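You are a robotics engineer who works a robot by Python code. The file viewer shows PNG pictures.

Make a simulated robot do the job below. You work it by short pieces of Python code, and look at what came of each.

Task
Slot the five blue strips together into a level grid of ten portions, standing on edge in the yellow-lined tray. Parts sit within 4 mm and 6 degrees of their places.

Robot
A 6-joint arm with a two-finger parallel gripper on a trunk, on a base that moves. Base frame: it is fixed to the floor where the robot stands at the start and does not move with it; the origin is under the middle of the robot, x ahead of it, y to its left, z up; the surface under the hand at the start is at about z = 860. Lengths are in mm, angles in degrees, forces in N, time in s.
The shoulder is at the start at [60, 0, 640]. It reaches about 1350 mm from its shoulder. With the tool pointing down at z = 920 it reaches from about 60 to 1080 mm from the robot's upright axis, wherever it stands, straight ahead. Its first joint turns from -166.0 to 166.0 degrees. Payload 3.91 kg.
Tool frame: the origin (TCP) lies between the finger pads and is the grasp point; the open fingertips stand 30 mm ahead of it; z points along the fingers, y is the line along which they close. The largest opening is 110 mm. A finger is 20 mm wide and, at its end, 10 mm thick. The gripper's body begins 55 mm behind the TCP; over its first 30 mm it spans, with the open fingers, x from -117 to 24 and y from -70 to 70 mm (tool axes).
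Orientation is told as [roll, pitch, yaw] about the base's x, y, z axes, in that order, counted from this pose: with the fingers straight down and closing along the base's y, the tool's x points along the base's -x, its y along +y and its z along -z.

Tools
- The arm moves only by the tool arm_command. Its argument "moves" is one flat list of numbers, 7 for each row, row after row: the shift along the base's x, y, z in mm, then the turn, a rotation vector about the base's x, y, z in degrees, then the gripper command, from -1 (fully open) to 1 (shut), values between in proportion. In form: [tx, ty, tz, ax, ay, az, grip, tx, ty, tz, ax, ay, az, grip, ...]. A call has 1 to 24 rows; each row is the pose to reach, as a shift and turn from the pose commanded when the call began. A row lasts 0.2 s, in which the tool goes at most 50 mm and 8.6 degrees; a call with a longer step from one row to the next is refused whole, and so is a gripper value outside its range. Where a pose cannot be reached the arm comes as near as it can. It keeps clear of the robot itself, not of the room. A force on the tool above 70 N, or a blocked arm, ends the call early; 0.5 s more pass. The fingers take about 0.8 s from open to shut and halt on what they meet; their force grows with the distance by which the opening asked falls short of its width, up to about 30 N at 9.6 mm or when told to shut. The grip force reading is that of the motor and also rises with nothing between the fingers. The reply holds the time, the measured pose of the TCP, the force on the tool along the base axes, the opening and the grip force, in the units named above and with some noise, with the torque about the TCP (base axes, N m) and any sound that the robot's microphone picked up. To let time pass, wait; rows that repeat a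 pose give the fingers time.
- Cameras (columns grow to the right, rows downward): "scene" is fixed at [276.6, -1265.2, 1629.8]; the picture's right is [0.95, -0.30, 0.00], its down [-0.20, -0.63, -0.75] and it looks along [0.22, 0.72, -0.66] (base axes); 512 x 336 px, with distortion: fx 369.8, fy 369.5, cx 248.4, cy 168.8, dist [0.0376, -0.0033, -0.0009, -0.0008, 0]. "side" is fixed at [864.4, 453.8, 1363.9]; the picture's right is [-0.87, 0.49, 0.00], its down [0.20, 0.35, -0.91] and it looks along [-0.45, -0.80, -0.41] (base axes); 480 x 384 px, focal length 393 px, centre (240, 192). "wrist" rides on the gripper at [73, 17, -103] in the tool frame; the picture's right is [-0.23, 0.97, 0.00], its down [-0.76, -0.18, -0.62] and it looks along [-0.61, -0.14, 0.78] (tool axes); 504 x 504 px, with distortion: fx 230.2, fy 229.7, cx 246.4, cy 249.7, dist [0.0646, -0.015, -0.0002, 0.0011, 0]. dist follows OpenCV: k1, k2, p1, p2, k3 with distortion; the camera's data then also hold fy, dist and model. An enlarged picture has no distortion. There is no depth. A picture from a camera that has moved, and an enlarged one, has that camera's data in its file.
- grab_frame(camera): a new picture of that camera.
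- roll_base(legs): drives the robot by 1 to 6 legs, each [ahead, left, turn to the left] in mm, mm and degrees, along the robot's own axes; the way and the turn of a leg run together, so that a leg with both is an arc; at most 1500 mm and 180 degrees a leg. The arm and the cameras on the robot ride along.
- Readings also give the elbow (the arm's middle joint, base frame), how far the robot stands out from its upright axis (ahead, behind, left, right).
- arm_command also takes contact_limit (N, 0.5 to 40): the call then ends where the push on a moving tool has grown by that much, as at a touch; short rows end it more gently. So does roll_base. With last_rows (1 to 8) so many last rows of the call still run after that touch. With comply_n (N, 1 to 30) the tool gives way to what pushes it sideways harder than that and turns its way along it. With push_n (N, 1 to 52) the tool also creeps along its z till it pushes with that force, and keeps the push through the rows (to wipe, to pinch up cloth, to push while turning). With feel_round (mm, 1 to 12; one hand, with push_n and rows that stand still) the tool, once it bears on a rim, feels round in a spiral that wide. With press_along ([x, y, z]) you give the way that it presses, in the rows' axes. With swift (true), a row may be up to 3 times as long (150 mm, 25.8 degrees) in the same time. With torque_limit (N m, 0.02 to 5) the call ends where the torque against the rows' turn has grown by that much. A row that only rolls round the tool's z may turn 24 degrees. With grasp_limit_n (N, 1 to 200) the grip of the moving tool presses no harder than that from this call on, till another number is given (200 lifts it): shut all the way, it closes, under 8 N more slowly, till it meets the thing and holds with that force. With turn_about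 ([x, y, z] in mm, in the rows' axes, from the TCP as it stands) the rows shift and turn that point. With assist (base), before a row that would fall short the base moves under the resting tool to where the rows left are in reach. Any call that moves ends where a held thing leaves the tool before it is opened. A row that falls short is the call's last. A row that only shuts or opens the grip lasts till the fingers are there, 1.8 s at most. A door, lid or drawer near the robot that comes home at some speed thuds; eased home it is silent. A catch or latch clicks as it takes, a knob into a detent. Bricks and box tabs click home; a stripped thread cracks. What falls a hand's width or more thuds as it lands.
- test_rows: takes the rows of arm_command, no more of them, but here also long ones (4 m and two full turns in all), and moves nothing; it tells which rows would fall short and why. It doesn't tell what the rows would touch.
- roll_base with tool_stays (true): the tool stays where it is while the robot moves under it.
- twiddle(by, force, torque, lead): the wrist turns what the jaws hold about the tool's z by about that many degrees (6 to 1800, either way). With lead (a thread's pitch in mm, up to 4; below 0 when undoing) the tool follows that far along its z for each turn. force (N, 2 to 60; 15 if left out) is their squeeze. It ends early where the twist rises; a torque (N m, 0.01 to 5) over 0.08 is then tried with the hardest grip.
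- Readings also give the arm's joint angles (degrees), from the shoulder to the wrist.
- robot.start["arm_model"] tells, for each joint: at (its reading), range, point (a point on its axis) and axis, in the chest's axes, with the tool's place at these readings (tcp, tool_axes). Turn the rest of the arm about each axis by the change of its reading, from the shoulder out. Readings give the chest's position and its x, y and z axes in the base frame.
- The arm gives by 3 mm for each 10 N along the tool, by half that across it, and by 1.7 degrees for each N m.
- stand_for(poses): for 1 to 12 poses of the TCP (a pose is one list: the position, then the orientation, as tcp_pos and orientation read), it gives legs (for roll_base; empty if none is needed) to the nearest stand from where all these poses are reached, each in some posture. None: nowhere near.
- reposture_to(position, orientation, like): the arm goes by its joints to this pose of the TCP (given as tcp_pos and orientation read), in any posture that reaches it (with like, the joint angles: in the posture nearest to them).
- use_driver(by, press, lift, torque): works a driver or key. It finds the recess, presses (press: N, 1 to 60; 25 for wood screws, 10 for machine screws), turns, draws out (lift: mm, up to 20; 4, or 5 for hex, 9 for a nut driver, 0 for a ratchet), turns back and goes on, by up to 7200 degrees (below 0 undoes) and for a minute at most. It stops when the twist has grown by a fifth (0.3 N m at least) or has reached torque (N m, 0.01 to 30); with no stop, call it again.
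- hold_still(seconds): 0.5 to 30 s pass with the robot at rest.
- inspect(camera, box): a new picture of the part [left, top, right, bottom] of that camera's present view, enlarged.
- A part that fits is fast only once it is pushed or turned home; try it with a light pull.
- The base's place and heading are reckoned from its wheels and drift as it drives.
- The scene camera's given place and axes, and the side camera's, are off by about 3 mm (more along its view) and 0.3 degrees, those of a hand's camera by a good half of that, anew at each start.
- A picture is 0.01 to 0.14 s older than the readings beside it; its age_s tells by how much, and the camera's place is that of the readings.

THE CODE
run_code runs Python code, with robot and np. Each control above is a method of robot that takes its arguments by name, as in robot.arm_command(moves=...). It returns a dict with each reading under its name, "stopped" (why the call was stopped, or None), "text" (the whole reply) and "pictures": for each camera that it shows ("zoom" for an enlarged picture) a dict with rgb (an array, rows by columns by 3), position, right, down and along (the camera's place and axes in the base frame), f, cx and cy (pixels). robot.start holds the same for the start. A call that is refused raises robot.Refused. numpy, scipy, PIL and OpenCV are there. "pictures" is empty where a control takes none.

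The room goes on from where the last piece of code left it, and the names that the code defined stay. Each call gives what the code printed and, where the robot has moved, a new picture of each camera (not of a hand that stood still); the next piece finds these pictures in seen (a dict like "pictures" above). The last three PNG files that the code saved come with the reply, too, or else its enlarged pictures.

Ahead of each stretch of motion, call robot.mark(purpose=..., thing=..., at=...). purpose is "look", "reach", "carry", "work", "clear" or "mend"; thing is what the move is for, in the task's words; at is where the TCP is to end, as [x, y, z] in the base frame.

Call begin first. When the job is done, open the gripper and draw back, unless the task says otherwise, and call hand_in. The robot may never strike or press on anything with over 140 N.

Request:
begin()

```text
The code runs in /workdir/runs/start0.
time_s: 0.0
tcp_pos: [514.3, -297.4, 1168.4]
orientation: [0.1, 0.1, 0.0]
wrist_force: [0.5, 0.8, -0.2]
torque: [0.01, 0.01, 0.0]
finger_gap: 110.0
grasp_force: 0.0
joint angles: [33.3, -3.6, 0.0, 83.5, 0.0, 100.0, -33.3]
elbow: [64.8, -4.7, 1235.2]
robot x, y, heading: [0.9, -2.0, -0.3]
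stands out: [638.0, 305.0, 305.0, 367.0]
chest position: [60.5, -0.2, 640.4]
chest axes: [[1.0, 0.0, -0.0024], [0.0, 1.0, 0.0009], [0.0024, -0.0009, 1.0]]
at 0 s; pictures: scene, wrist, side
```

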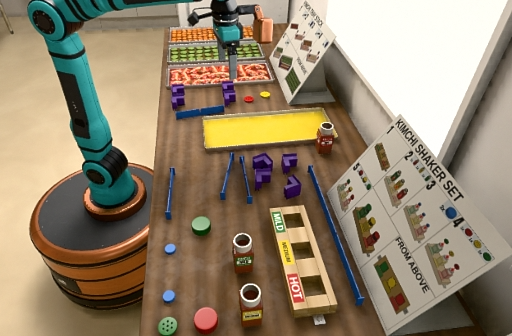

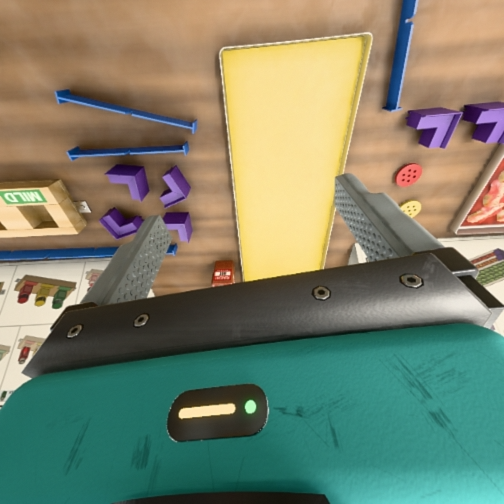

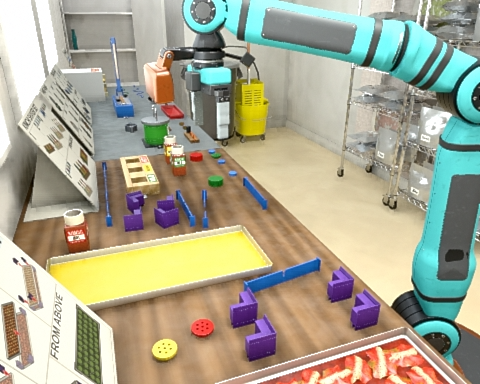

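```python
print(robot.start.keys())
for k,v in robot.start.items():
    if k not in('pictures','text'): print(k,v)
for k,v in robot.start['pictures'].items():
    print(k,{a:b for a,b in v.items() if a!='rgb'})
r=robot.inspect(camera='scene',box=[150,130,270,230])
r=robot.inspect(camera='scene',box=[260,0,360,110])
r=robot.inspect(camera='side',box=[230,235,340,310])
```

```text
dict_keys(['stopped', 'text', 'time_s', 'tcp_pos', 'orientation', 'wrist_force', 'torque', 'finger_gap', 'grasp_force', 'joint angles', 'elbow', 'robot x, y, heading', 'stands out', 'chest position', 'chest axes', 'pictures', 'arm_model'])
stopped None
time_s 0.0
tcp_pos [514.3, -297.4, 1168.4]
orientation [0.1, 0.1, 0.0]
wrist_force [0.5, 0.8, -0.2]
torque [0.01, 0.01, 0.0]
finger_gap 110.0
grasp_force 0.0
joint angles [33.3, -3.6, 0.0, 83.5, 0.0, 100.0, -33.3]
elbow [64.8, -4.7, 1235.2]
robot x, y, heading [0.9, -2.0, -0.3]
stands out [638.0, 305.0, 305.0, 367.0]
chest position [60.5, -0.2, 640.4]
chest axes [[1.0, 0.0, -0.0024], [0.0, 1.0, 0.0009], [0.0024, -0.0009, 1.0]]
arm_model {'at': [33.26, -3.57, 0.0, 83.47, 0.04, 100.02, -33.25], 'range': [[-164.0, 164.0], [-84.0, 118.0], [0.0, 0.0], [2.0, 147.0], [-164.0, 164.0], [-115.0, 115.0], [-172.0, 172.0]], 'point': [[-1.2, 0.5, -149.3], [-1.5, 0.6, 0.7], [-11.2, 6.8, 178.1], [4.8, -3.9, 595.2], [142.0, -94.0, 671.8], [448.2, -294.8, 738.0], [448.4, -294.9, 668.0]], 'axis': [[0.0024, -0.0009, -1.0], [0.5484, 0.8362, 0.0005], [0.0, 0.0, 0.0], [0.5484, 0.8362, 0.0005], [0.8228, -0.5398, 0.1777], [0.5483, 0.8363, 0.0012], [0.0038, -0.001, -1.0]], 'slides': [False, False, False, False, False, False, False], 'tcp': [449.0, -295.0, 533.0], 'tool_axes': [[-1.0, 0.0, -0.0038], [0.0, 1.0, -0.001], [0.0038, -0.001, -1.0]]}
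scene {'position': array([  276.6, -1265.2,  1629.8]), 'right': array([ 0.9548, -0.2971,  0.    ]), 'down': array([-0.1957, -0.6289, -0.7525]), 'along': array([ 0.2236,  0.7185, -0.6586]), 'f': 369.8, 'cx': 248.4, 'cy': 168.8, 'fy': 369.5, 'dist': array([ 0.0376, -0.0033, -0.0009, -0.0008,  0.    ]), 'model': 'radial', 'age_s': 0.069}
wrist {'position': array([ 442.3, -281.4, 1272.6]), 'right': array([0.2279, 0.9737, 0.0016]), 'down': array([ 0.7618, -0.1793,  0.6224]), 'along': array([ 0.6063, -0.1406, -0.7827]), 'f': 230.2, 'cx': 246.4, 'cy': 249.7, 'fy': 229.7, 'dist': array([ 0.0646, -0.015 , -0.0002,  0.0011,  0.    ]), 'model': 'radial', 'age_s': 0.033}
side {'position': array([ 864.4,  453.8, 1363.9]), 'right': array([-0.8709,  0.4915,  0.    ]), 'down': array([ 0.2   ,  0.3543, -0.9135]), 'along': array([-0.449 , -0.7955, -0.4069]), 'f': 393.2, 'cx': 240.0, 'cy': 192.0, 'age_s': 0.084}
at 0 s; pictures: 002_zoom.png, 003_zoom.png, 004_zoom.png
```

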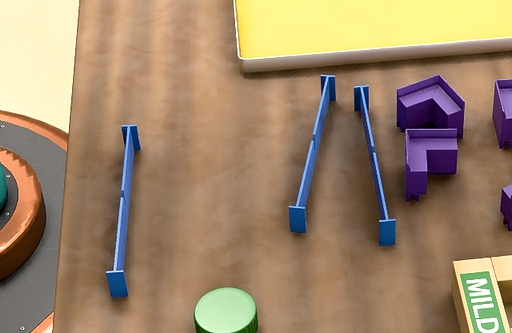

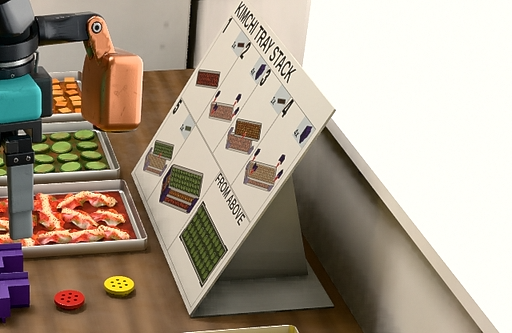

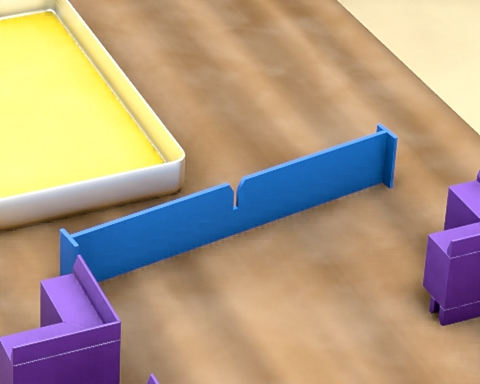

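```python
Z={}
def insp(name,cam,box):
    r=robot.inspect(camera=cam,box=box)
    p=r['pictures']['zoom']; Z[name]=p
    print(name,p['rgb'].shape,{a:b for a,b in p.items() if a!='rgb'})
    return p
insp('sc_long','scene',[290,155,390,315])
insp('wr_long','wrist',[0,190,190,310])
insp('wr_2','wrist',[45,60,205,200]);
```

```text
sc_long (333, 512, 3) {'position': array([  276.6, -1265.2,  1629.8]), 'right': array([ 0.9548, -0.2971,  0.    ]), 'down': array([-0.1957, -0.6289, -0.7525]), 'along': array([ 0.2236,  0.7185, -0.6586]), 'f': 771.8, 'cx': 65.5, 'cy': 28.7, 'age_s': 0.069}
wr_long (504, 504, 3) {'position': array([ 442.3, -281.4, 1272.6]), 'right': array([0.2279, 0.9737, 0.0016]), 'down': array([ 0.7618, -0.1793,  0.6224]), 'along': array([ 0.6063, -0.1406, -0.7827]), 'f': 647.8, 'cx': 661.6, 'cy': 251.0, 'age_s': 0.033}
wr_2 (504, 504, 3) {'position': array([ 442.3, -281.4, 1272.6]), 'right': array([0.2279, 0.9737, 0.0016]), 'down': array([ 0.7618, -0.1793,  0.6224]), 'along': array([ 0.6063, -0.1406, -0.7827]), 'f': 753.4, 'cx': 635.3, 'cy': 630.5, 'age_s': 0.033}
at 0 s; pictures: 005_zoom.png, 006_zoom.png, 007_zoom.png
```

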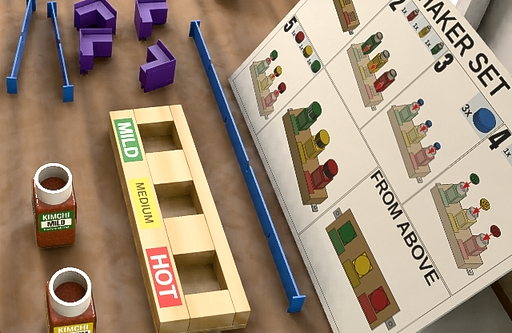

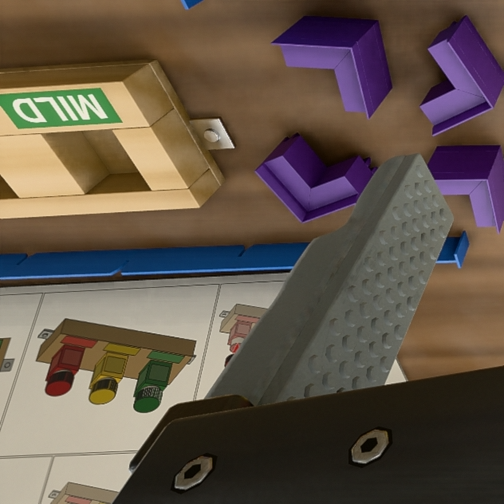

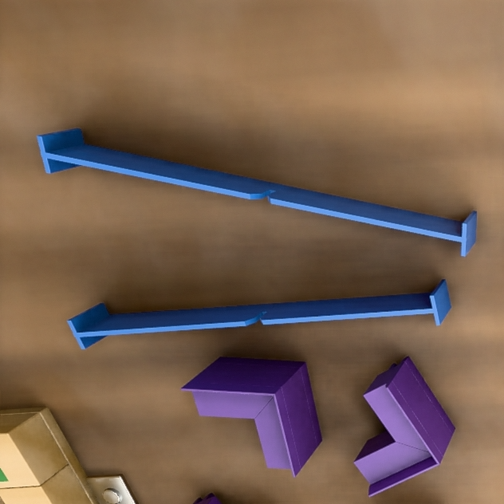

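```python
insp('wr_long2','wrist',[0,215,84,299])
insp('wr_long3','wrist',[50,210,134,294])
insp('sd_long','side',[70,155,150,235]);
```

```text
wr_long2 (504, 504, 3) {'position': array([ 442.3, -281.4, 1272.6]), 'right': array([0.2279, 0.9737, 0.0016]), 'down': array([ 0.7618, -0.1793,  0.6224]), 'along': array([ 0.6063, -0.1406, -0.7827]), 'f': 1414.9, 'cx': 1460.5, 'cy': 208.0, 'age_s': 0.033}
wr_long3 (504, 504, 3) {'position': array([ 442.3, -281.4, 1272.6]), 'right': array([0.2279, 0.9737, 0.0016]), 'down': array([ 0.7618, -0.1793,  0.6224]), 'along': array([ 0.6063, -0.1406, -0.7827]), 'f': 1399.0, 'cx': 1165.5, 'cy': 238.3, 'age_s': 0.033}
sd_long (384, 480, 3) {'position': array([ 864.4,  453.8, 1363.9]), 'right': array([-0.8709,  0.4915,  0.    ]), 'down': array([ 0.2   ,  0.3543, -0.9135]), 'along': array([-0.449 , -0.7955, -0.4069]), 'f': 1887.2, 'cx': 864.0, 'cy': 177.6, 'age_s': 0.084}
at 0 s; pictures: 008_zoom.png, 009_zoom.png, 010_zoom.png
```

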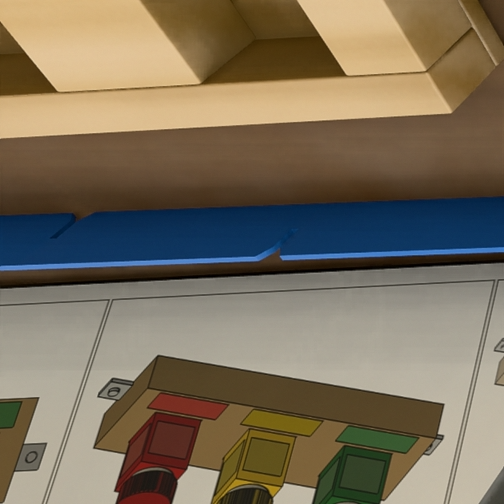

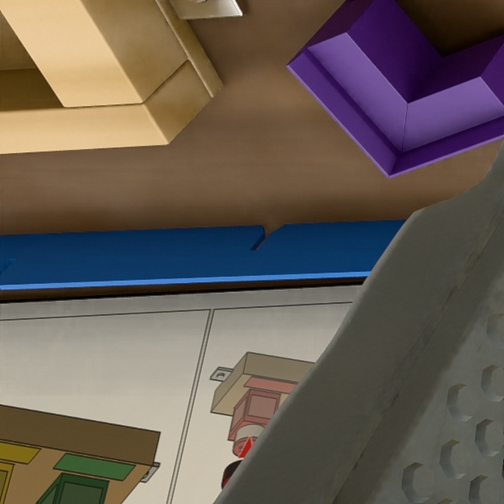

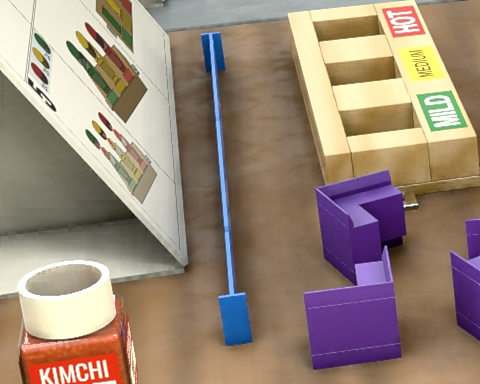

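```python
insp('sc_l1','scene',[280,160,365,216])
insp('sc_l2','scene',[295,205,380,261])
insp('sc_l3','scene',[310,255,395,311]);
```

```text
sc_l1 (333, 512, 3) {'position': array([  276.6, -1265.2,  1629.8]), 'right': array([ 0.9548, -0.2971,  0.    ]), 'down': array([-0.1957, -0.6289, -0.7525]), 'along': array([ 0.2236,  0.7185, -0.6586]), 'f': 2195.0, 'cx': -183.1, 'cy': 52.3, 'age_s': 0.069}
sc_l2 (333, 512, 3) {'position': array([  276.6, -1265.2,  1629.8]), 'right': array([ 0.9548, -0.2971,  0.    ]), 'down': array([-0.1957, -0.6289, -0.7525]), 'along': array([ 0.2236,  0.7185, -0.6586]), 'f': 2198.2, 'cx': -271.9, 'cy': -214.8, 'age_s': 0.069}
sc_l3 (333, 512, 3) {'position': array([  276.6, -1265.2,  1629.8]), 'right': array([ 0.9548, -0.2971,  0.    ]), 'down': array([-0.1957, -0.6289, -0.7525]), 'along': array([ 0.2236,  0.7185, -0.6586]), 'f': 2201.4, 'cx': -360.3, 'cy': -510.5, 'age_s': 0.069}
at 0 s; pictures: 011_zoom.png, 012_zoom.png, 013_zoom.png
```

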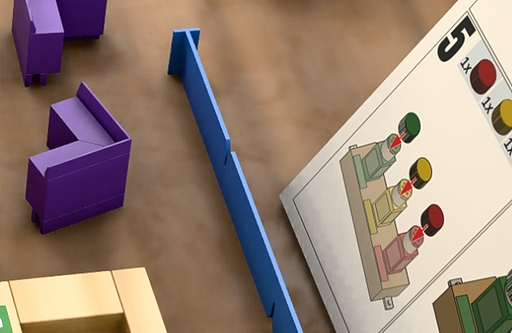

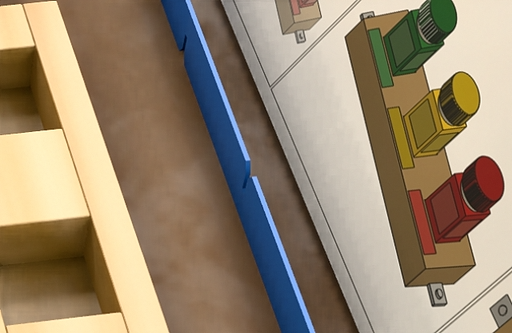

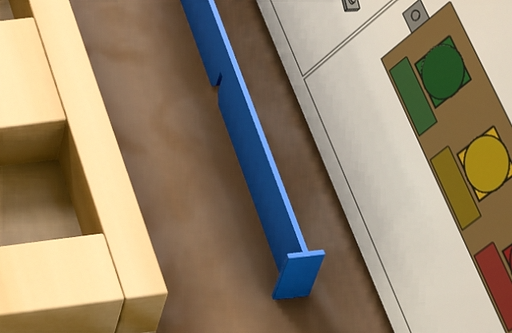

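```python
insp('sd_s1','side',[215,165,295,229])
insp('sd_s2','side',[155,175,235,239])
insp('sc_s1','scene',[130,163,215,223]);
```

```text
sd_s1 (384, 480, 3) {'position': array([ 864.4,  453.8, 1363.9]), 'right': array([-0.8709,  0.4915,  0.    ]), 'down': array([ 0.2   ,  0.3543, -0.9135]), 'along': array([-0.449 , -0.7955, -0.4069]), 'f': 2359.0, 'cx': 150.0, 'cy': 162.0, 'age_s': 0.084}
sd_s2 (384, 480, 3) {'position': array([ 864.4,  453.8, 1363.9]), 'right': array([-0.8709,  0.4915,  0.    ]), 'down': array([ 0.2   ,  0.3543, -0.9135]), 'along': array([-0.449 , -0.7955, -0.4069]), 'f': 2359.0, 'cx': 510.0, 'cy': 102.0, 'age_s': 0.084}
sc_s1 (333, 512, 3) {'position': array([  276.6, -1265.2,  1629.8]), 'right': array([ 0.9548, -0.2971,  0.    ]), 'down': array([-0.1957, -0.6289, -0.7525]), 'along': array([ 0.2236,  0.7185, -0.6586]), 'f': 2051.5, 'cx': 675.3, 'cy': 32.1, 'age_s': 0.069}
at 0 s; pictures: 014_zoom.png, 015_zoom.png, 016_zoom.png
```

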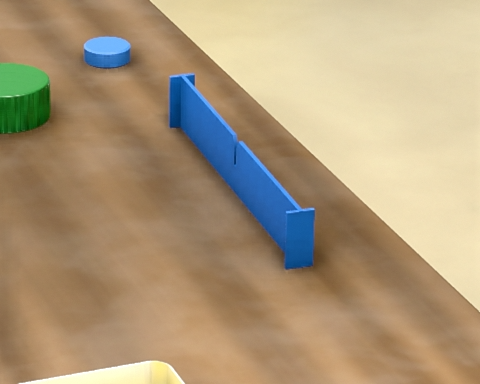

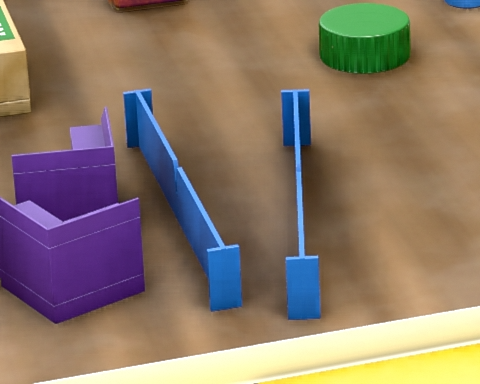

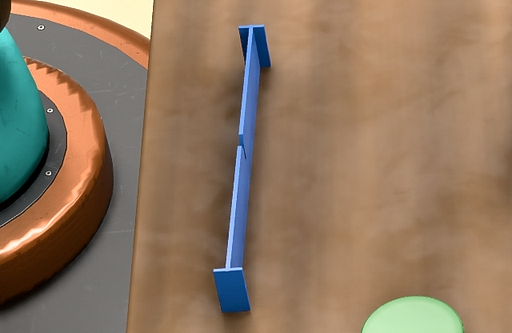

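```python
import cv2
from PIL import Image, ImageDraw
from scipy.spatial.transform import Rotation as Rot
from scipy.optimize import least_squares
np.set_printoptions(precision=2,suppress=True,linewidth=160)
def camR(p):
    R=np.array([p['right'],p['down'],p['along']],float)
    u,s,vt=np.linalg.svd(R); return u@vt
def ray(p,u,v):
    x=(u-p['cx'])/p['f']; y=(v-p['cy'])/p.get('fy',p['f'])
    if 'dist' in p:
        x,y=cv2.undistortPoints(np.array([[[x,y]]],float),np.eye(3),np.array(p['dist'],float))[0,0]
    d=camR(p).T@np.array([x,y,1.]); return np.array(p['position'],float),d/np.linalg.norm(d)
def proj(p,X):
    X=np.atleast_2d(np.array(X,float)); c=(X-p['position'])@camR(p).T
    x=c[:,0]/c[:,2]; y=c[:,1]/c[:,2]
    if 'dist' in p:
        k1,k2,p1,p2,k3=p['dist']; r2=x*x+y*y; k=1+k1*r2+k2*r2*r2+k3*r2**3
        x,y=x*k+2*p1*x*y+p2*(r2+2*x*x), y*k+p1*(r2+2*y*y)+2*p2*x*y
    return np.stack([p['f']*x+p['cx'],p.get('fy',p['f'])*y+p['cy']],1)
def onz(p,u,v,z):
    o,d=ray(p,u,v); return o+d*(z-o[2])/d[2]
def tri(obs):
    A=np.zeros((3,3)); b=np.zeros(3); rs=[]
    for p,u,v in obs:
        o,d=ray(p,u,v); M=np.eye(3)-np.outer(d,d); A+=M; b+=M@o; rs.append((o,M))
    X=np.linalg.solve(A,b); return X,[round(float(np.linalg.norm(M@(X-o))),1) for o,M in rs]
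S0=robot.start['pictures']
print('B ends',tri([(Z['sd_s1'],300,210),(Z['sc_s1'],251,26)]),tri([(Z['sd_s1'],182,76),(Z['sc_s1'],228,269)]))
print('C ends',tri([(Z['sd_s2'],302,257),(Z['wr_2'],464,236)]),tri([(Z['sd_s2'],295,91),(Z['wr_2'],43,154)]))
print('D ends',tri([(Z['sd_s2'],224,247),(Z['wr_2'],435,307)]),tri([(Z['sd_s2'],138,92),(Z['wr_2'],76,333)]))
print('L ends',tri([(Z['sd_long'],233,295),(Z['sc_l1'],186,30)]),tri([(Z['sd_long'],211,34),(Z['sc_l3'],306,254)]))
for u,v in [(165,60),(157,140),(149,230),(140,330)]: print('edge',onz(S0['scene'],u,v,860))
for u,v in [(225,150),(300,227),(390,320)]: print('edge',onz(S0['side'],u,v,860))
insp('wr_tray','wrist',[170,20,440,290])
insp('sd_tray','side',[40,200,280,320])
insp('sc_tray','scene',[165,85,345,165]);
```

```text
B ends (array([ 307.58, -386.9 ,  891.65]), [1.2, 1.2]) (array([ 270.41, -561.63,  890.97]), [1.1, 1.1])
C ends (array([ 497.65, -375.22,  888.43]), [1.7, 1.7]) (array([ 425.28, -541.44,  887.41]), [1.1, 1.1])
D ends (array([ 523.56, -400.23,  888.48]), [1.5, 1.5]) (array([ 494.25, -579.11,  887.13]), [1.1, 1.1])
L ends (array([ 715.5 , -500.08,  891.83]), [1.1, 1.1]) (array([ 635.1 , -935.94,  890.99]), [1.3, 1.3])
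edge [394.01 436.28 860.  ]
edge [ 281.15 -187.13  860.  ]
edge [ 213.35 -582.55  860.  ]
edge [ 168.61 -848.35  860.  ]
edge [ 152.25 -934.44  860.  ]
edge [ 282.17 -257.36  860.  ]
edge [352.02 101.29 860.  ]
wr_tray (504, 504, 3) {'position': array([ 442.3, -281.4, 1272.6]), 'right': array([0.23, 0.97, 0.  ]), 'down': array([ 0.76, -0.18,  0.62]), 'along': array([ 0.61, -0.14, -0.78]), 'f': 442.9, 'cx': 145.8, 'cy': 424.3, 'age_s': 0.033}
sd_tray (384, 480, 3) {'position': array([ 864.4,  453.8, 1363.9]), 'right': array([-0.87,  0.49,  0.  ]), 'down': array([ 0.2 ,  0.35, -0.91]), 'along': array([-0.45, -0.8 , -0.41]), 'f': 786.3, 'cx': 400.0, 'cy': 56.0, 'age_s': 0.084}
sc_tray (333, 512, 3) {'position': array([  276.6, -1265.2,  1629.8]), 'right': array([ 0.95, -0.3 ,  0.  ]), 'down': array([-0.2 , -0.63, -0.75]), 'along': array([ 0.22,  0.72, -0.66]), 'f': 1054.0, 'cx': 237.0, 'cy': 290.9, 'age_s': 0.069}
at 0 s; pictures: 017_zoom.png, 018_zoom.png, 019_zoom.png
```

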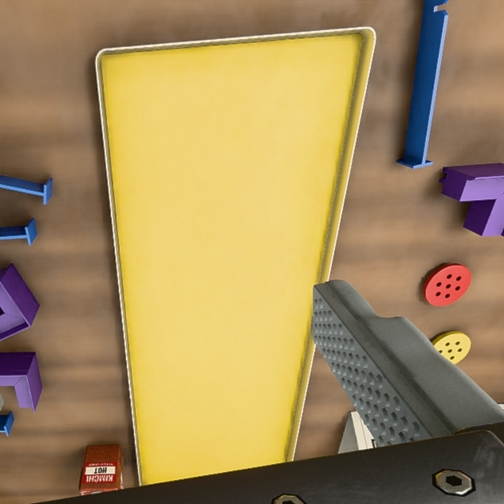

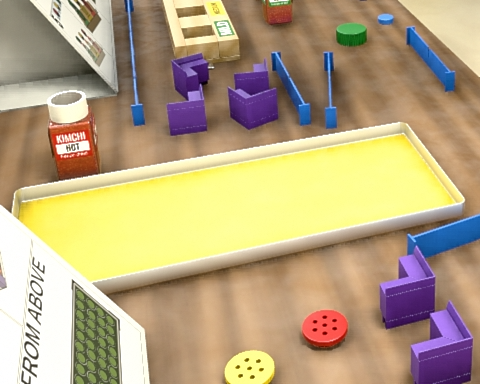

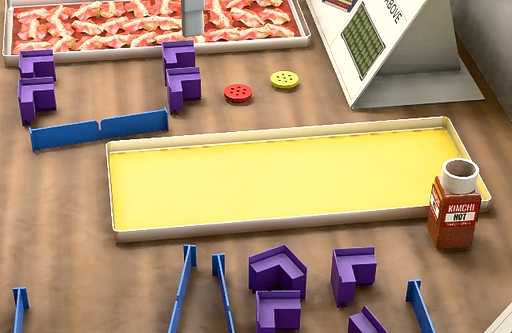

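```python
SZ={'scene':(512,336),'side':(480,384),'wrist':(504,504)}
def zoom_at(cam,base,X,k=6):
    u,v=proj(base,X)[0]; W,H=SZ[cam]; w=W/k; h=H/k
    if not(0<=u<W and 0<=v<H): return None
    l=int(np.clip(round(u-w/2),0,W-int(w))); t=int(np.clip(round(v-h/2),0,H-int(h)))
    return robot.inspect(camera=cam,box=[l,t,l+int(w),t+int(h)])['pictures']['zoom']
def montage(ims,name,cols=3,labels=None):
    h=max(i.shape[0] for i in ims); w=max(i.shape[1] for i in ims); rows=(len(ims)+cols-1)//cols
    M=np.zeros((rows*h,cols*w,3),np.uint8)
    for n,i in enumerate(ims):
        i=np.ascontiguousarray(i).copy()
        if labels: cv2.putText(i,str(labels[n]),(4,16),0,0.55,(255,0,0),2)
        M[(n//cols)*h:(n//cols)*h+i.shape[0],(n%cols)*w:(n%cols)*w+i.shape[1]]=i
    Image.fromarray(M).save(name)
tc=[tri([(Z['wr_tray'],98,51),(Z['sd_tray'],406,122),(Z['sc_tray'],114,233)]),
tri([(Z['wr_tray'],376,27),(Z['sd_tray'],467,201),(Z['sc_tray'],106,142)]),
tri([(Z['sd_tray'],15,190),(Z['sc_tray'],496,201)])]
print(tc, onz(Z['sc_tray'],447,116,870))
print('A',tri([(Z['sd_tray'],411,237),(Z['sc_tray'],167,110),(Z['wr_tray'],414,164)]),onz(Z['sc_tray'],29,130,890))
TC=[t[0] for t in tc]+[onz(Z['sc_tray'],447,116,870)]
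for cam in SZ:
    ims=[]
    for i,X in enumerate(TC):
        p=zoom_at(cam,S0[cam],X-[0,0,8]); Z[f'{cam}_tc{i}']=p; ims.append(p['rgb'])
    montage(ims,f'm_{cam}.png',2,range(4))
```

```text
[(array([ 425.  , -309.34,  880.25]), [0.9, 0.5, 0.9]), (array([ 455.24, -125.52,  881.46]), [2.3, 1.4, 2.4]), (array([ 874.57, -384.43,  880.85]), [0.3, 0.3])] [ 911.92 -178.12  870.  ]
A (array([543.99, -92.17, 890.33]), [2.3, 5.0, 4.7]) [365.07 -77.24 890.  ]
at 0 s; pictures: m_scene.png, m_side.png, m_wrist.png
```

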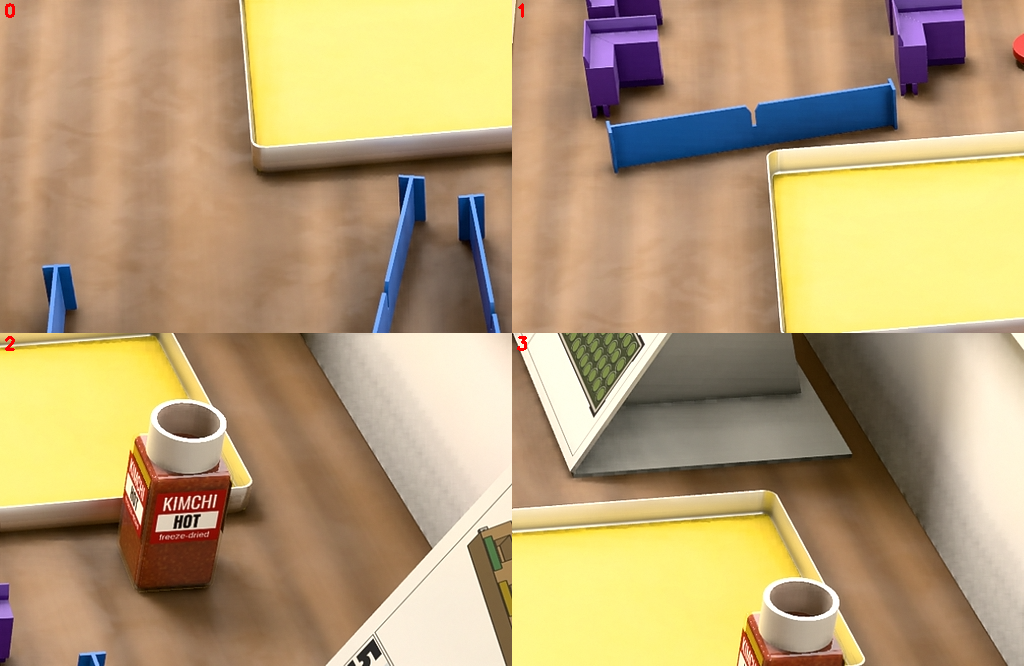

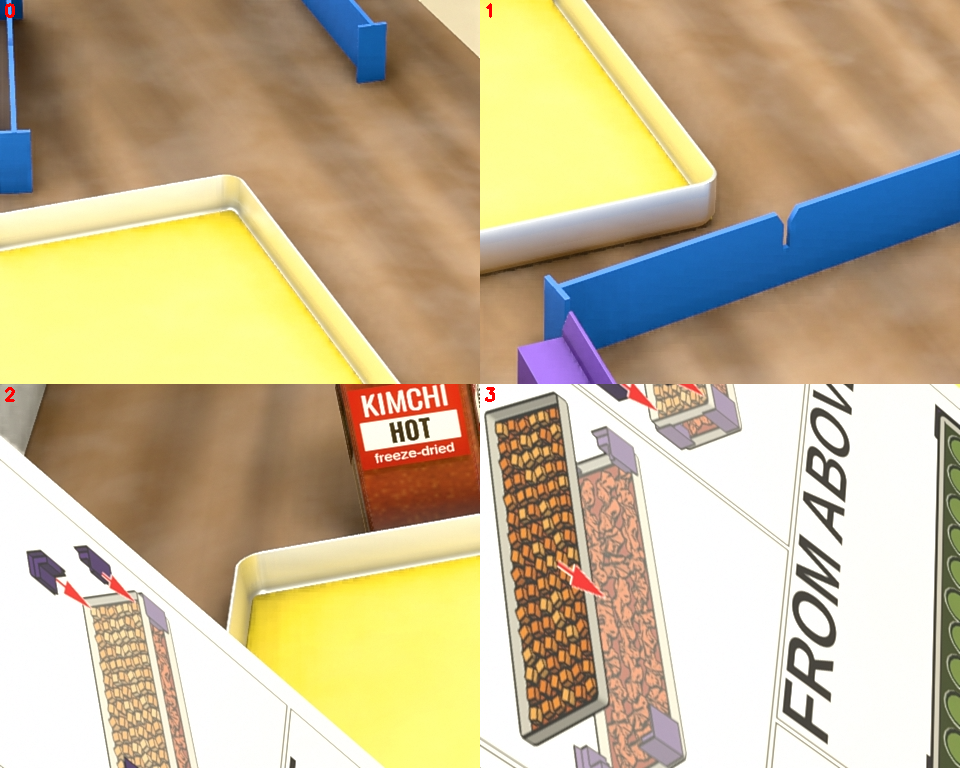

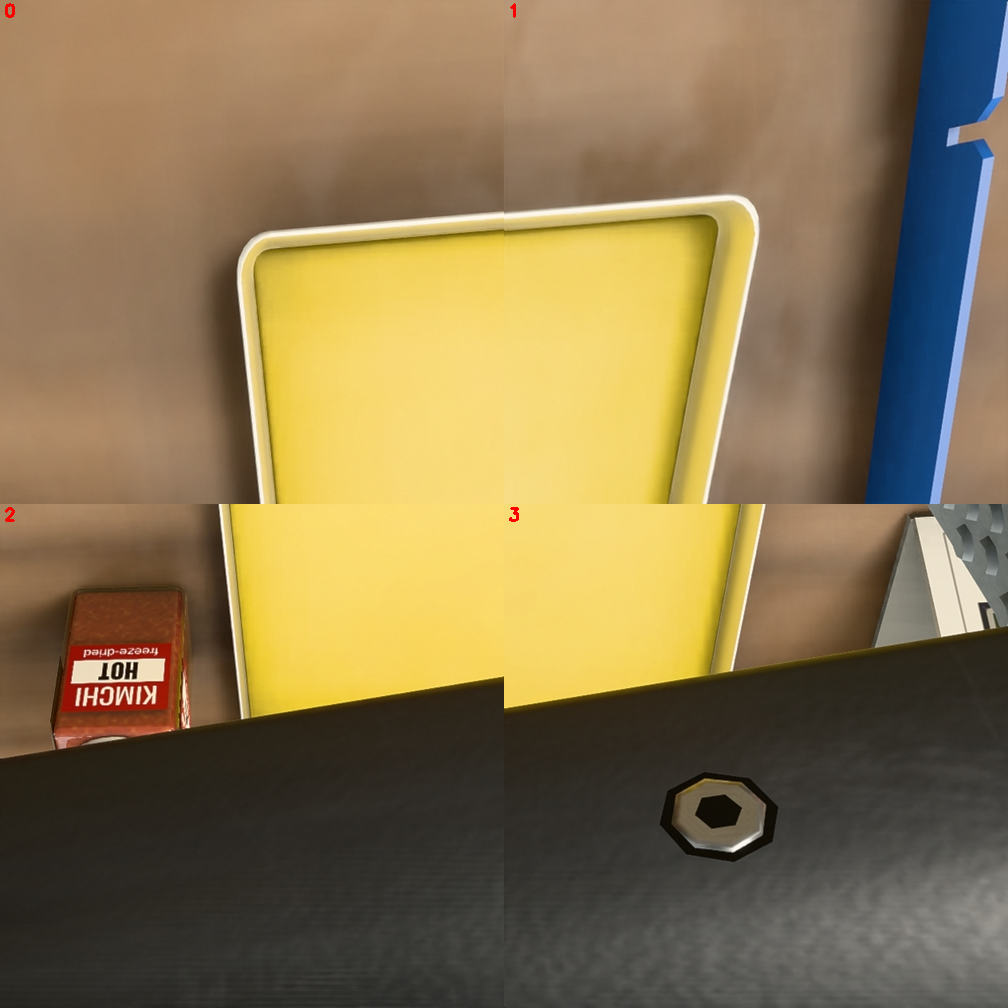

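```python
from scipy.spatial import ConvexHull
from scipy import ndimage as ndi
def bluemask(rgb):
    f=cv2.GaussianBlur(rgb.astype(np.float32),(0,0),0.7)
    r,g,b=f[...,0],f[...,1],f[...,2]
    return ((b-r)>np.maximum(12,0.12*b))&((g-r)>0.15*(b-r))&((b-g)>0.25*(b-r))
def contour_pts(p,step=3,minarea=150):
    m=bluemask(p['rgb']).astype(np.uint8)
    m=cv2.morphologyEx(m,cv2.MORPH_OPEN,np.ones((2,2),np.uint8)) if False else m
    n,lab,st,_=cv2.connectedComponentsWithStats(m)
    keep=np.zeros(n,bool); keep[1:]=st[1:,4]>=minarea; m=keep[lab]
    H,W=m.shape
    ys,xs=np.nonzero(m[:,1:]!=m[:,:-1]); a=np.stack([xs+1.,ys+.5],1)
    ys,xs=np.nonzero(m[1:]!=m[:-1]); b=np.stack([xs+.5,ys+1.],1)
    P=np.vstack([a,b])[::step]
    return P[(P[:,0]>3)&(P[:,0]<W-3)&(P[:,1]>3)&(P[:,1]<H-3)]
def box(x0,x1,y0,y1,z0,z1): return np.array([[x,y,z] for x in(x0,x1) for y in(y0,y1) for z in(z0,z1)],float)
def strip_boxes(L,H,t,W,tf):
    # local: x along, y across, z up, origin in the middle
    return [box(-L/2,L/2,-t/2,t/2,-H/2,H/2),box(-L/2,-L/2+tf,-W/2,W/2,-H/2,H/2),box(L/2-tf,L/2,-W/2,W/2,-H/2,H/2)]
def sd_poly(P,V):
    h=cv2.convexHull(V.astype(np.float32),returnPoints=False)[:,0]; V=V[h]
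    E=np.roll(V,-1,0)-V; n=np.stack([E[:,1],-E[:,0]],1); n/=np.linalg.norm(n,axis=1)[:,None]+1e-12
    if ((V.mean(0)-V[0])@n[0])>0: n=-n
    return (P@n.T-(V*n).sum(1)).max(1)
def sd_model(p,P,boxes,R,c):
    return np.min([sd_poly(P,proj(p,b@R.T+c)) for b in boxes],0)
def Rz(a): return Rot.from_euler('z',a,degrees=True).as_matrix()
def Rv(v): return Rot.from_rotvec(np.array(v,float),degrees=True).as_matrix()
def corr(p,d):
    # d: shift in camera axes (mm), turn in camera axes (deg)
    R=camR(p); q=dict(p); q['position']=np.array(p['position'])+R.T@d[:3]
    R2=Rv(d[3:6]).T@R; q['right'],q['down'],q['along']=R2; return q
E0={'A':([365,-77],[544,-92]),'B':([270.4,-561.6],[307.6,-386.9]),'C':([425.3,-541.4],[497.6,-375.2]),'D':([494.2,-579.1],[523.6,-400.2]),'L':([635.1,-935.9],[715.5,-500.1])}
tiles=[]
for nm,(a,b) in E0.items():
    for s in (np.linspace(0.1,0.9,5) if nm=='L' else (0.12,0.5,0.88)):
        X=np.r_[np.array(a)*(1-s)+np.array(b)*s,876]
        for cam in SZ:
            if cam!='wrist' and nm!='L' and s!=0.5 and not(nm=='A' and cam=='side'): continue
            if cam=='side' and nm=='L' and abs(s-0.5)>0.01: continue
            p=zoom_at(cam,S0[cam],X)
            if p is not None: tiles.append((nm,cam,p,contour_pts(p)))
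print([(t[0],t[1],len(t[3])) for t in tiles])
ims=[]
for nm,cam,p,P in tiles[:12]:
    im=p['rgb'].copy()
    for u,v in P: im[int(v),int(u)]=(255,0,0)
    ims.append(im)
montage(ims,'m.png',4)
```

```text
[('A', 'side', 308), ('A', 'scene', 275), ('A', 'side', 534), ('A', 'wrist', 407), ('A', 'side', 383), ('A', 'wrist', 337), ('B', 'scene', 258), ('B', 'side', 307), ('C', 'wrist', 346), ('C', 'scene', 504), ('C', 'side', 466), ('C', 'wrist', 720), ('C', 'wrist', 616), ('D', 'wrist', 338), ('D', 'scene', 502), ('D', 'side', 426), ('D', 'wrist', 634), ('D', 'wrist', 693), ('L', 'scene', 290), ('L', 'scene', 301), ('L', 'wrist', 357), ('L', 'scene', 300), ('L', 'side', 285), ('L', 'wrist', 377), ('L', 'scene', 299), ('L', 'wrist', 211), ('L', 'scene', 229), ('L', 'wrist', 133)]
at 0 s; pictures: none, as the robot has not moved
```

View /workdir/runs/start0/m.png

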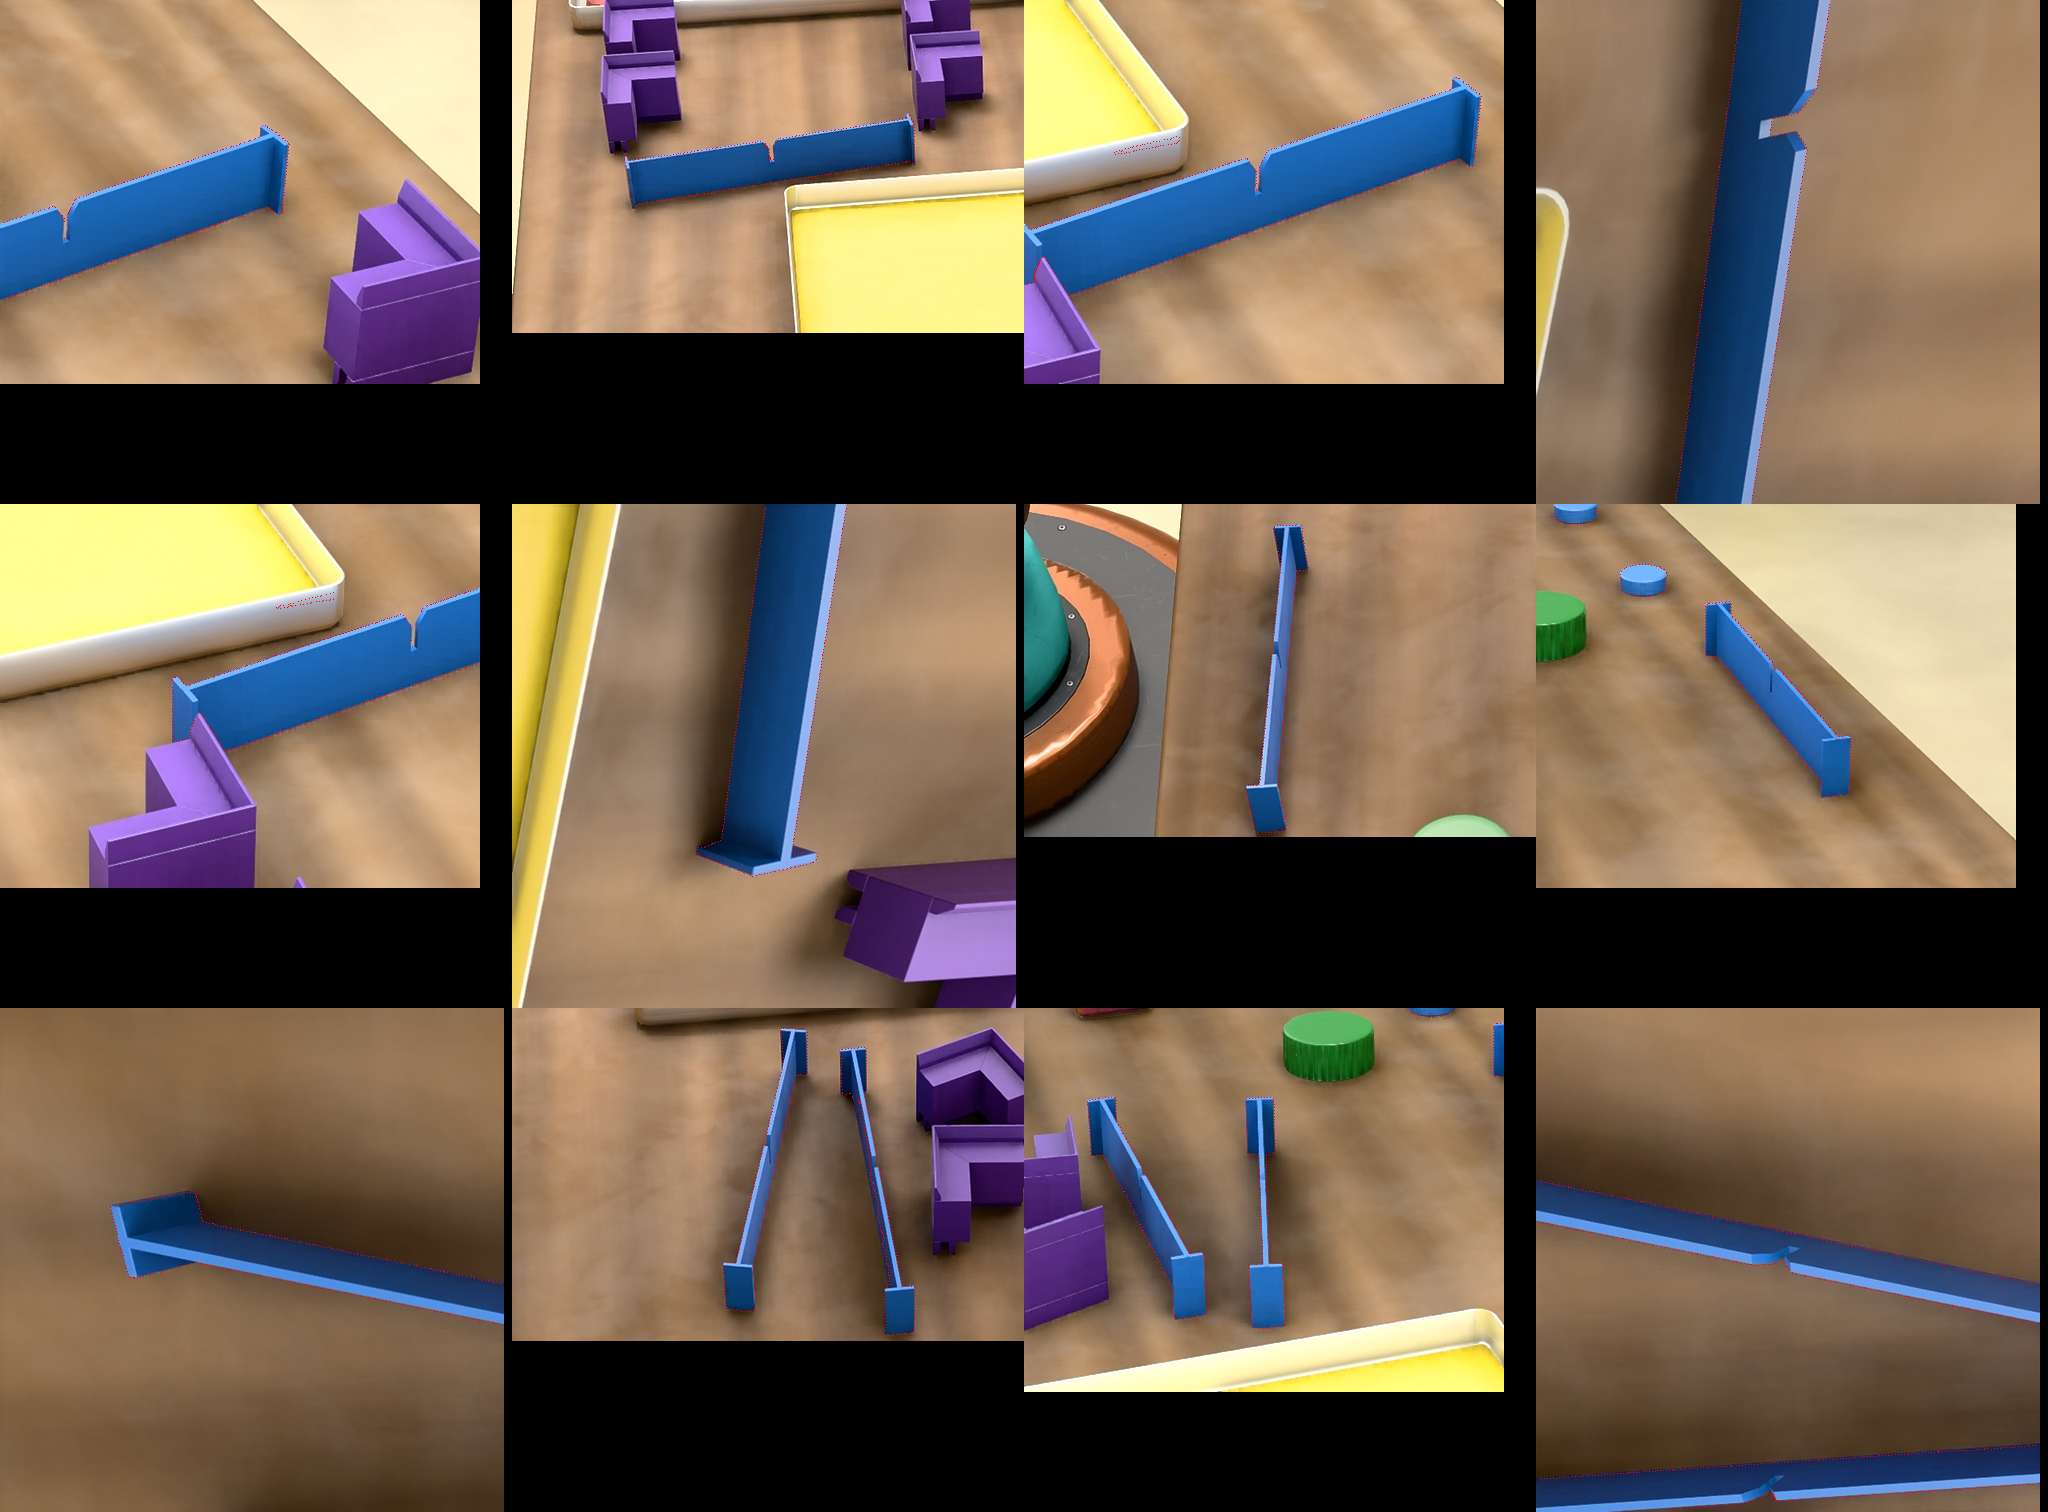

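```python
names=list(E0); cams=['scene','side','wrist']
x0=[]
for nm in names:
    a,b=map(np.array,E0[nm]); c=(a+b)/2; x0+=[c[0],c[1],np.degrees(np.arctan2(*(b-a)[::-1]))]
x0+= [181,445,32,2.5,16,2,858]+[0]*18+[0.5]*3
x0=np.array(x0,float)
SIG={'scene':np.array([3,3,5,.3,.3,.3]),'side':np.array([3,3,5,.3,.3,.3]),'wrist':np.array([1.5,1.5,2.5,.2,.2,.2])}
def unpack(x):
    Ls,Ll,H,t,W,tf,zt=x[15:22]
    mod={nm:(strip_boxes(Ll if nm=='L' else Ls,H,t,W,tf),Rz(x[3*i+2]),np.array([x[3*i],x[3*i+1],zt+H/2])) for i,nm in enumerate(names)}
    return mod,{c:x[22+6*i:28+6*i] for i,c in enumerate(cams)},dict(zip(cams,x[40:43]))
def rob(r,s): return np.sign(r)*s*np.sqrt(np.log1p((r/s)**2))
x=x0.copy()
for gate,s in((25,8),(10,3),(4,1),(2.5,0.7)):
    mod,cc,bias=unpack(x); sel=[]
    for nm,cam,p,P in tiles:
        d=sd_model(corr(p,cc[cam]),P,*mod[nm]); sel.append(P[np.abs(d)<gate])
    def res(x):
        mod,cc,bias=unpack(x); out=[]
        for (nm,cam,p,_),P in zip(tiles,sel):
            out.append(rob(sd_model(corr(p,cc[cam]),P,*mod[nm])-bias[cam],s)/2.0)
        for c in cams: out.append(cc[c]/SIG[c])
        out.append((x[40:43]-0.5)/0.5)
        return np.concatenate(out)
    sol=least_squares(res,x,diff_step=None,max_nfev=25); x=sol.x
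    print(gate,np.sqrt(np.mean(sol.fun**2))*2,len(sol.fun))
print(x[:15].reshape(5,3)); print('Ls,Ll,H,t,W,tf,zt',x[15:22]); print(x[22:40].reshape(3,6),x[40:])
cov=np.linalg.inv(sol.jac.T@sol.jac); print(np.sqrt(np.diag(cov)))
XF=x.copy()
```

```text
25 1.835877664713941 8364
10 0.8691104132564417 8195
4 0.4489269973903443 7972
2.5 0.3815605442756314 7889
[[ 454.95  -87.81   -0.95]
 [ 287.34 -478.02   77.99]
 [ 462.94 -455.7    66.19]
 [ 510.42 -486.89   80.56]
 [ 674.62 -721.27   79.53]]
Ls,Ll,H,t,W,tf,zt [180.32 444.77  30.13   1.75  13.57   1.37 861.67]
[[-0.13  0.07 -3.23 -0.12  0.03 -0.14]
 [-1.86  0.2   4.22  0.1   0.12 -0.2 ]
 [ 0.67 -0.21 -0.56 -0.24  0.1  -0.08]] [0.46 0.44 0.59]
[1.51 1.58 0.11 1.63 1.51 0.11 1.47 1.42 0.1  1.47 1.47 0.1  1.72 1.95 0.1  0.63 1.54 0.14 0.07 0.1  0.1  1.98 2.19 1.86 3.72 0.03 0.08 0.08 2.05 1.8  3.18
 0.03 0.09 0.05 1.34 1.26 1.71 0.04 0.08 0.08 0.09 0.11 0.16]
at 0 s; pictures: none, as the robot has not moved
```

```python
mod,CC,bias=unpack(XF)
def rectify(p,o,ex,ey,xr,yr,k):
    xs=np.arange(xr[0],xr[1],1/k)+.5/k; ys=np.arange(yr[1],yr[0],-1/k)-.5/k
    X,Y=np.meshgrid(xs,ys); P=np.array(o)+X[...,None]*np.array(ex)+Y[...,None]*np.array(ey)
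    uv=proj(p,P.reshape(-1,3)).reshape(*X.shape,2).astype(np.float32)-.5
    return cv2.remap(p['rgb'],uv[...,0],uv[...,1],cv2.INTER_CUBIC)
def grid(im,xr,yr,k,st,col=(255,0,0),lab=True):
    im=im.copy()
    for x in np.arange(np.ceil(xr[0]/st)*st,xr[1],st):
        u=int(round((x-xr[0])*k))
        for y in np.arange(np.ceil(yr[0]/st)*st,yr[1],st):
            v=int(round((yr[1]-y)*k)); cv2.drawMarker(im,(u,v),col,cv2.MARKER_CROSS,4,1)
            if lab: cv2.putText(im,f'{y:g}',(0,v),0,0.35,(255,255,255),1)
        if lab: cv2.putText(im,f'{x:g}',(u-8,10),0,0.35,(255,255,255),1)
    return im
ims=[]
b,R,c=mod['A']
for i in (1,2,3):
    nm,cam,p,_=tiles[i]; ims.append(grid(rectify(corr(p,CC[cam]),c+R[:,1]*(1 if cam=='side' else -1),R[:,0],R[:,2],(-17,17),(-17,17),10),(-17,17),(-17,17),10,5))
b,R,c=mod['L']; labs=['A sc','A sd','A wr']
for s in (-133.2,-44.4,44.4,133.2):
    for cam in('scene','wrist'):
        if cam=='wrist' and s>100: continue
        p=zoom_at(cam,S0[cam],c+R[:,0]*s)
        if p is None: continue
        ims.append(grid(rectify(corr(p,CC[cam]),c+R[:,1],R[:,0],R[:,2],(s-17,s+17),(-17,17),10),(s-17,s+17),(-17,17),10,5)); labs.append('')
montage(ims,'m.png',4)
# top view of the table
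ims=[]
for cam,bx in(('scene',[130,60,390,290]),('side',[20,130,400,384])):
    p=robot.inspect(camera=cam,box=bx)['pictures']['zoom']
    ims.append(grid(rectify(corr(p,CC[cam]),[0,0,861],[1,0,0],[0,1,0],(150,1000),(-1000,150),0.8),(150,1000),(-1000,150),0.8,100))
montage(ims,'top.png',2)
```

```text
at 0 s; pictures: m.png, top.png
```

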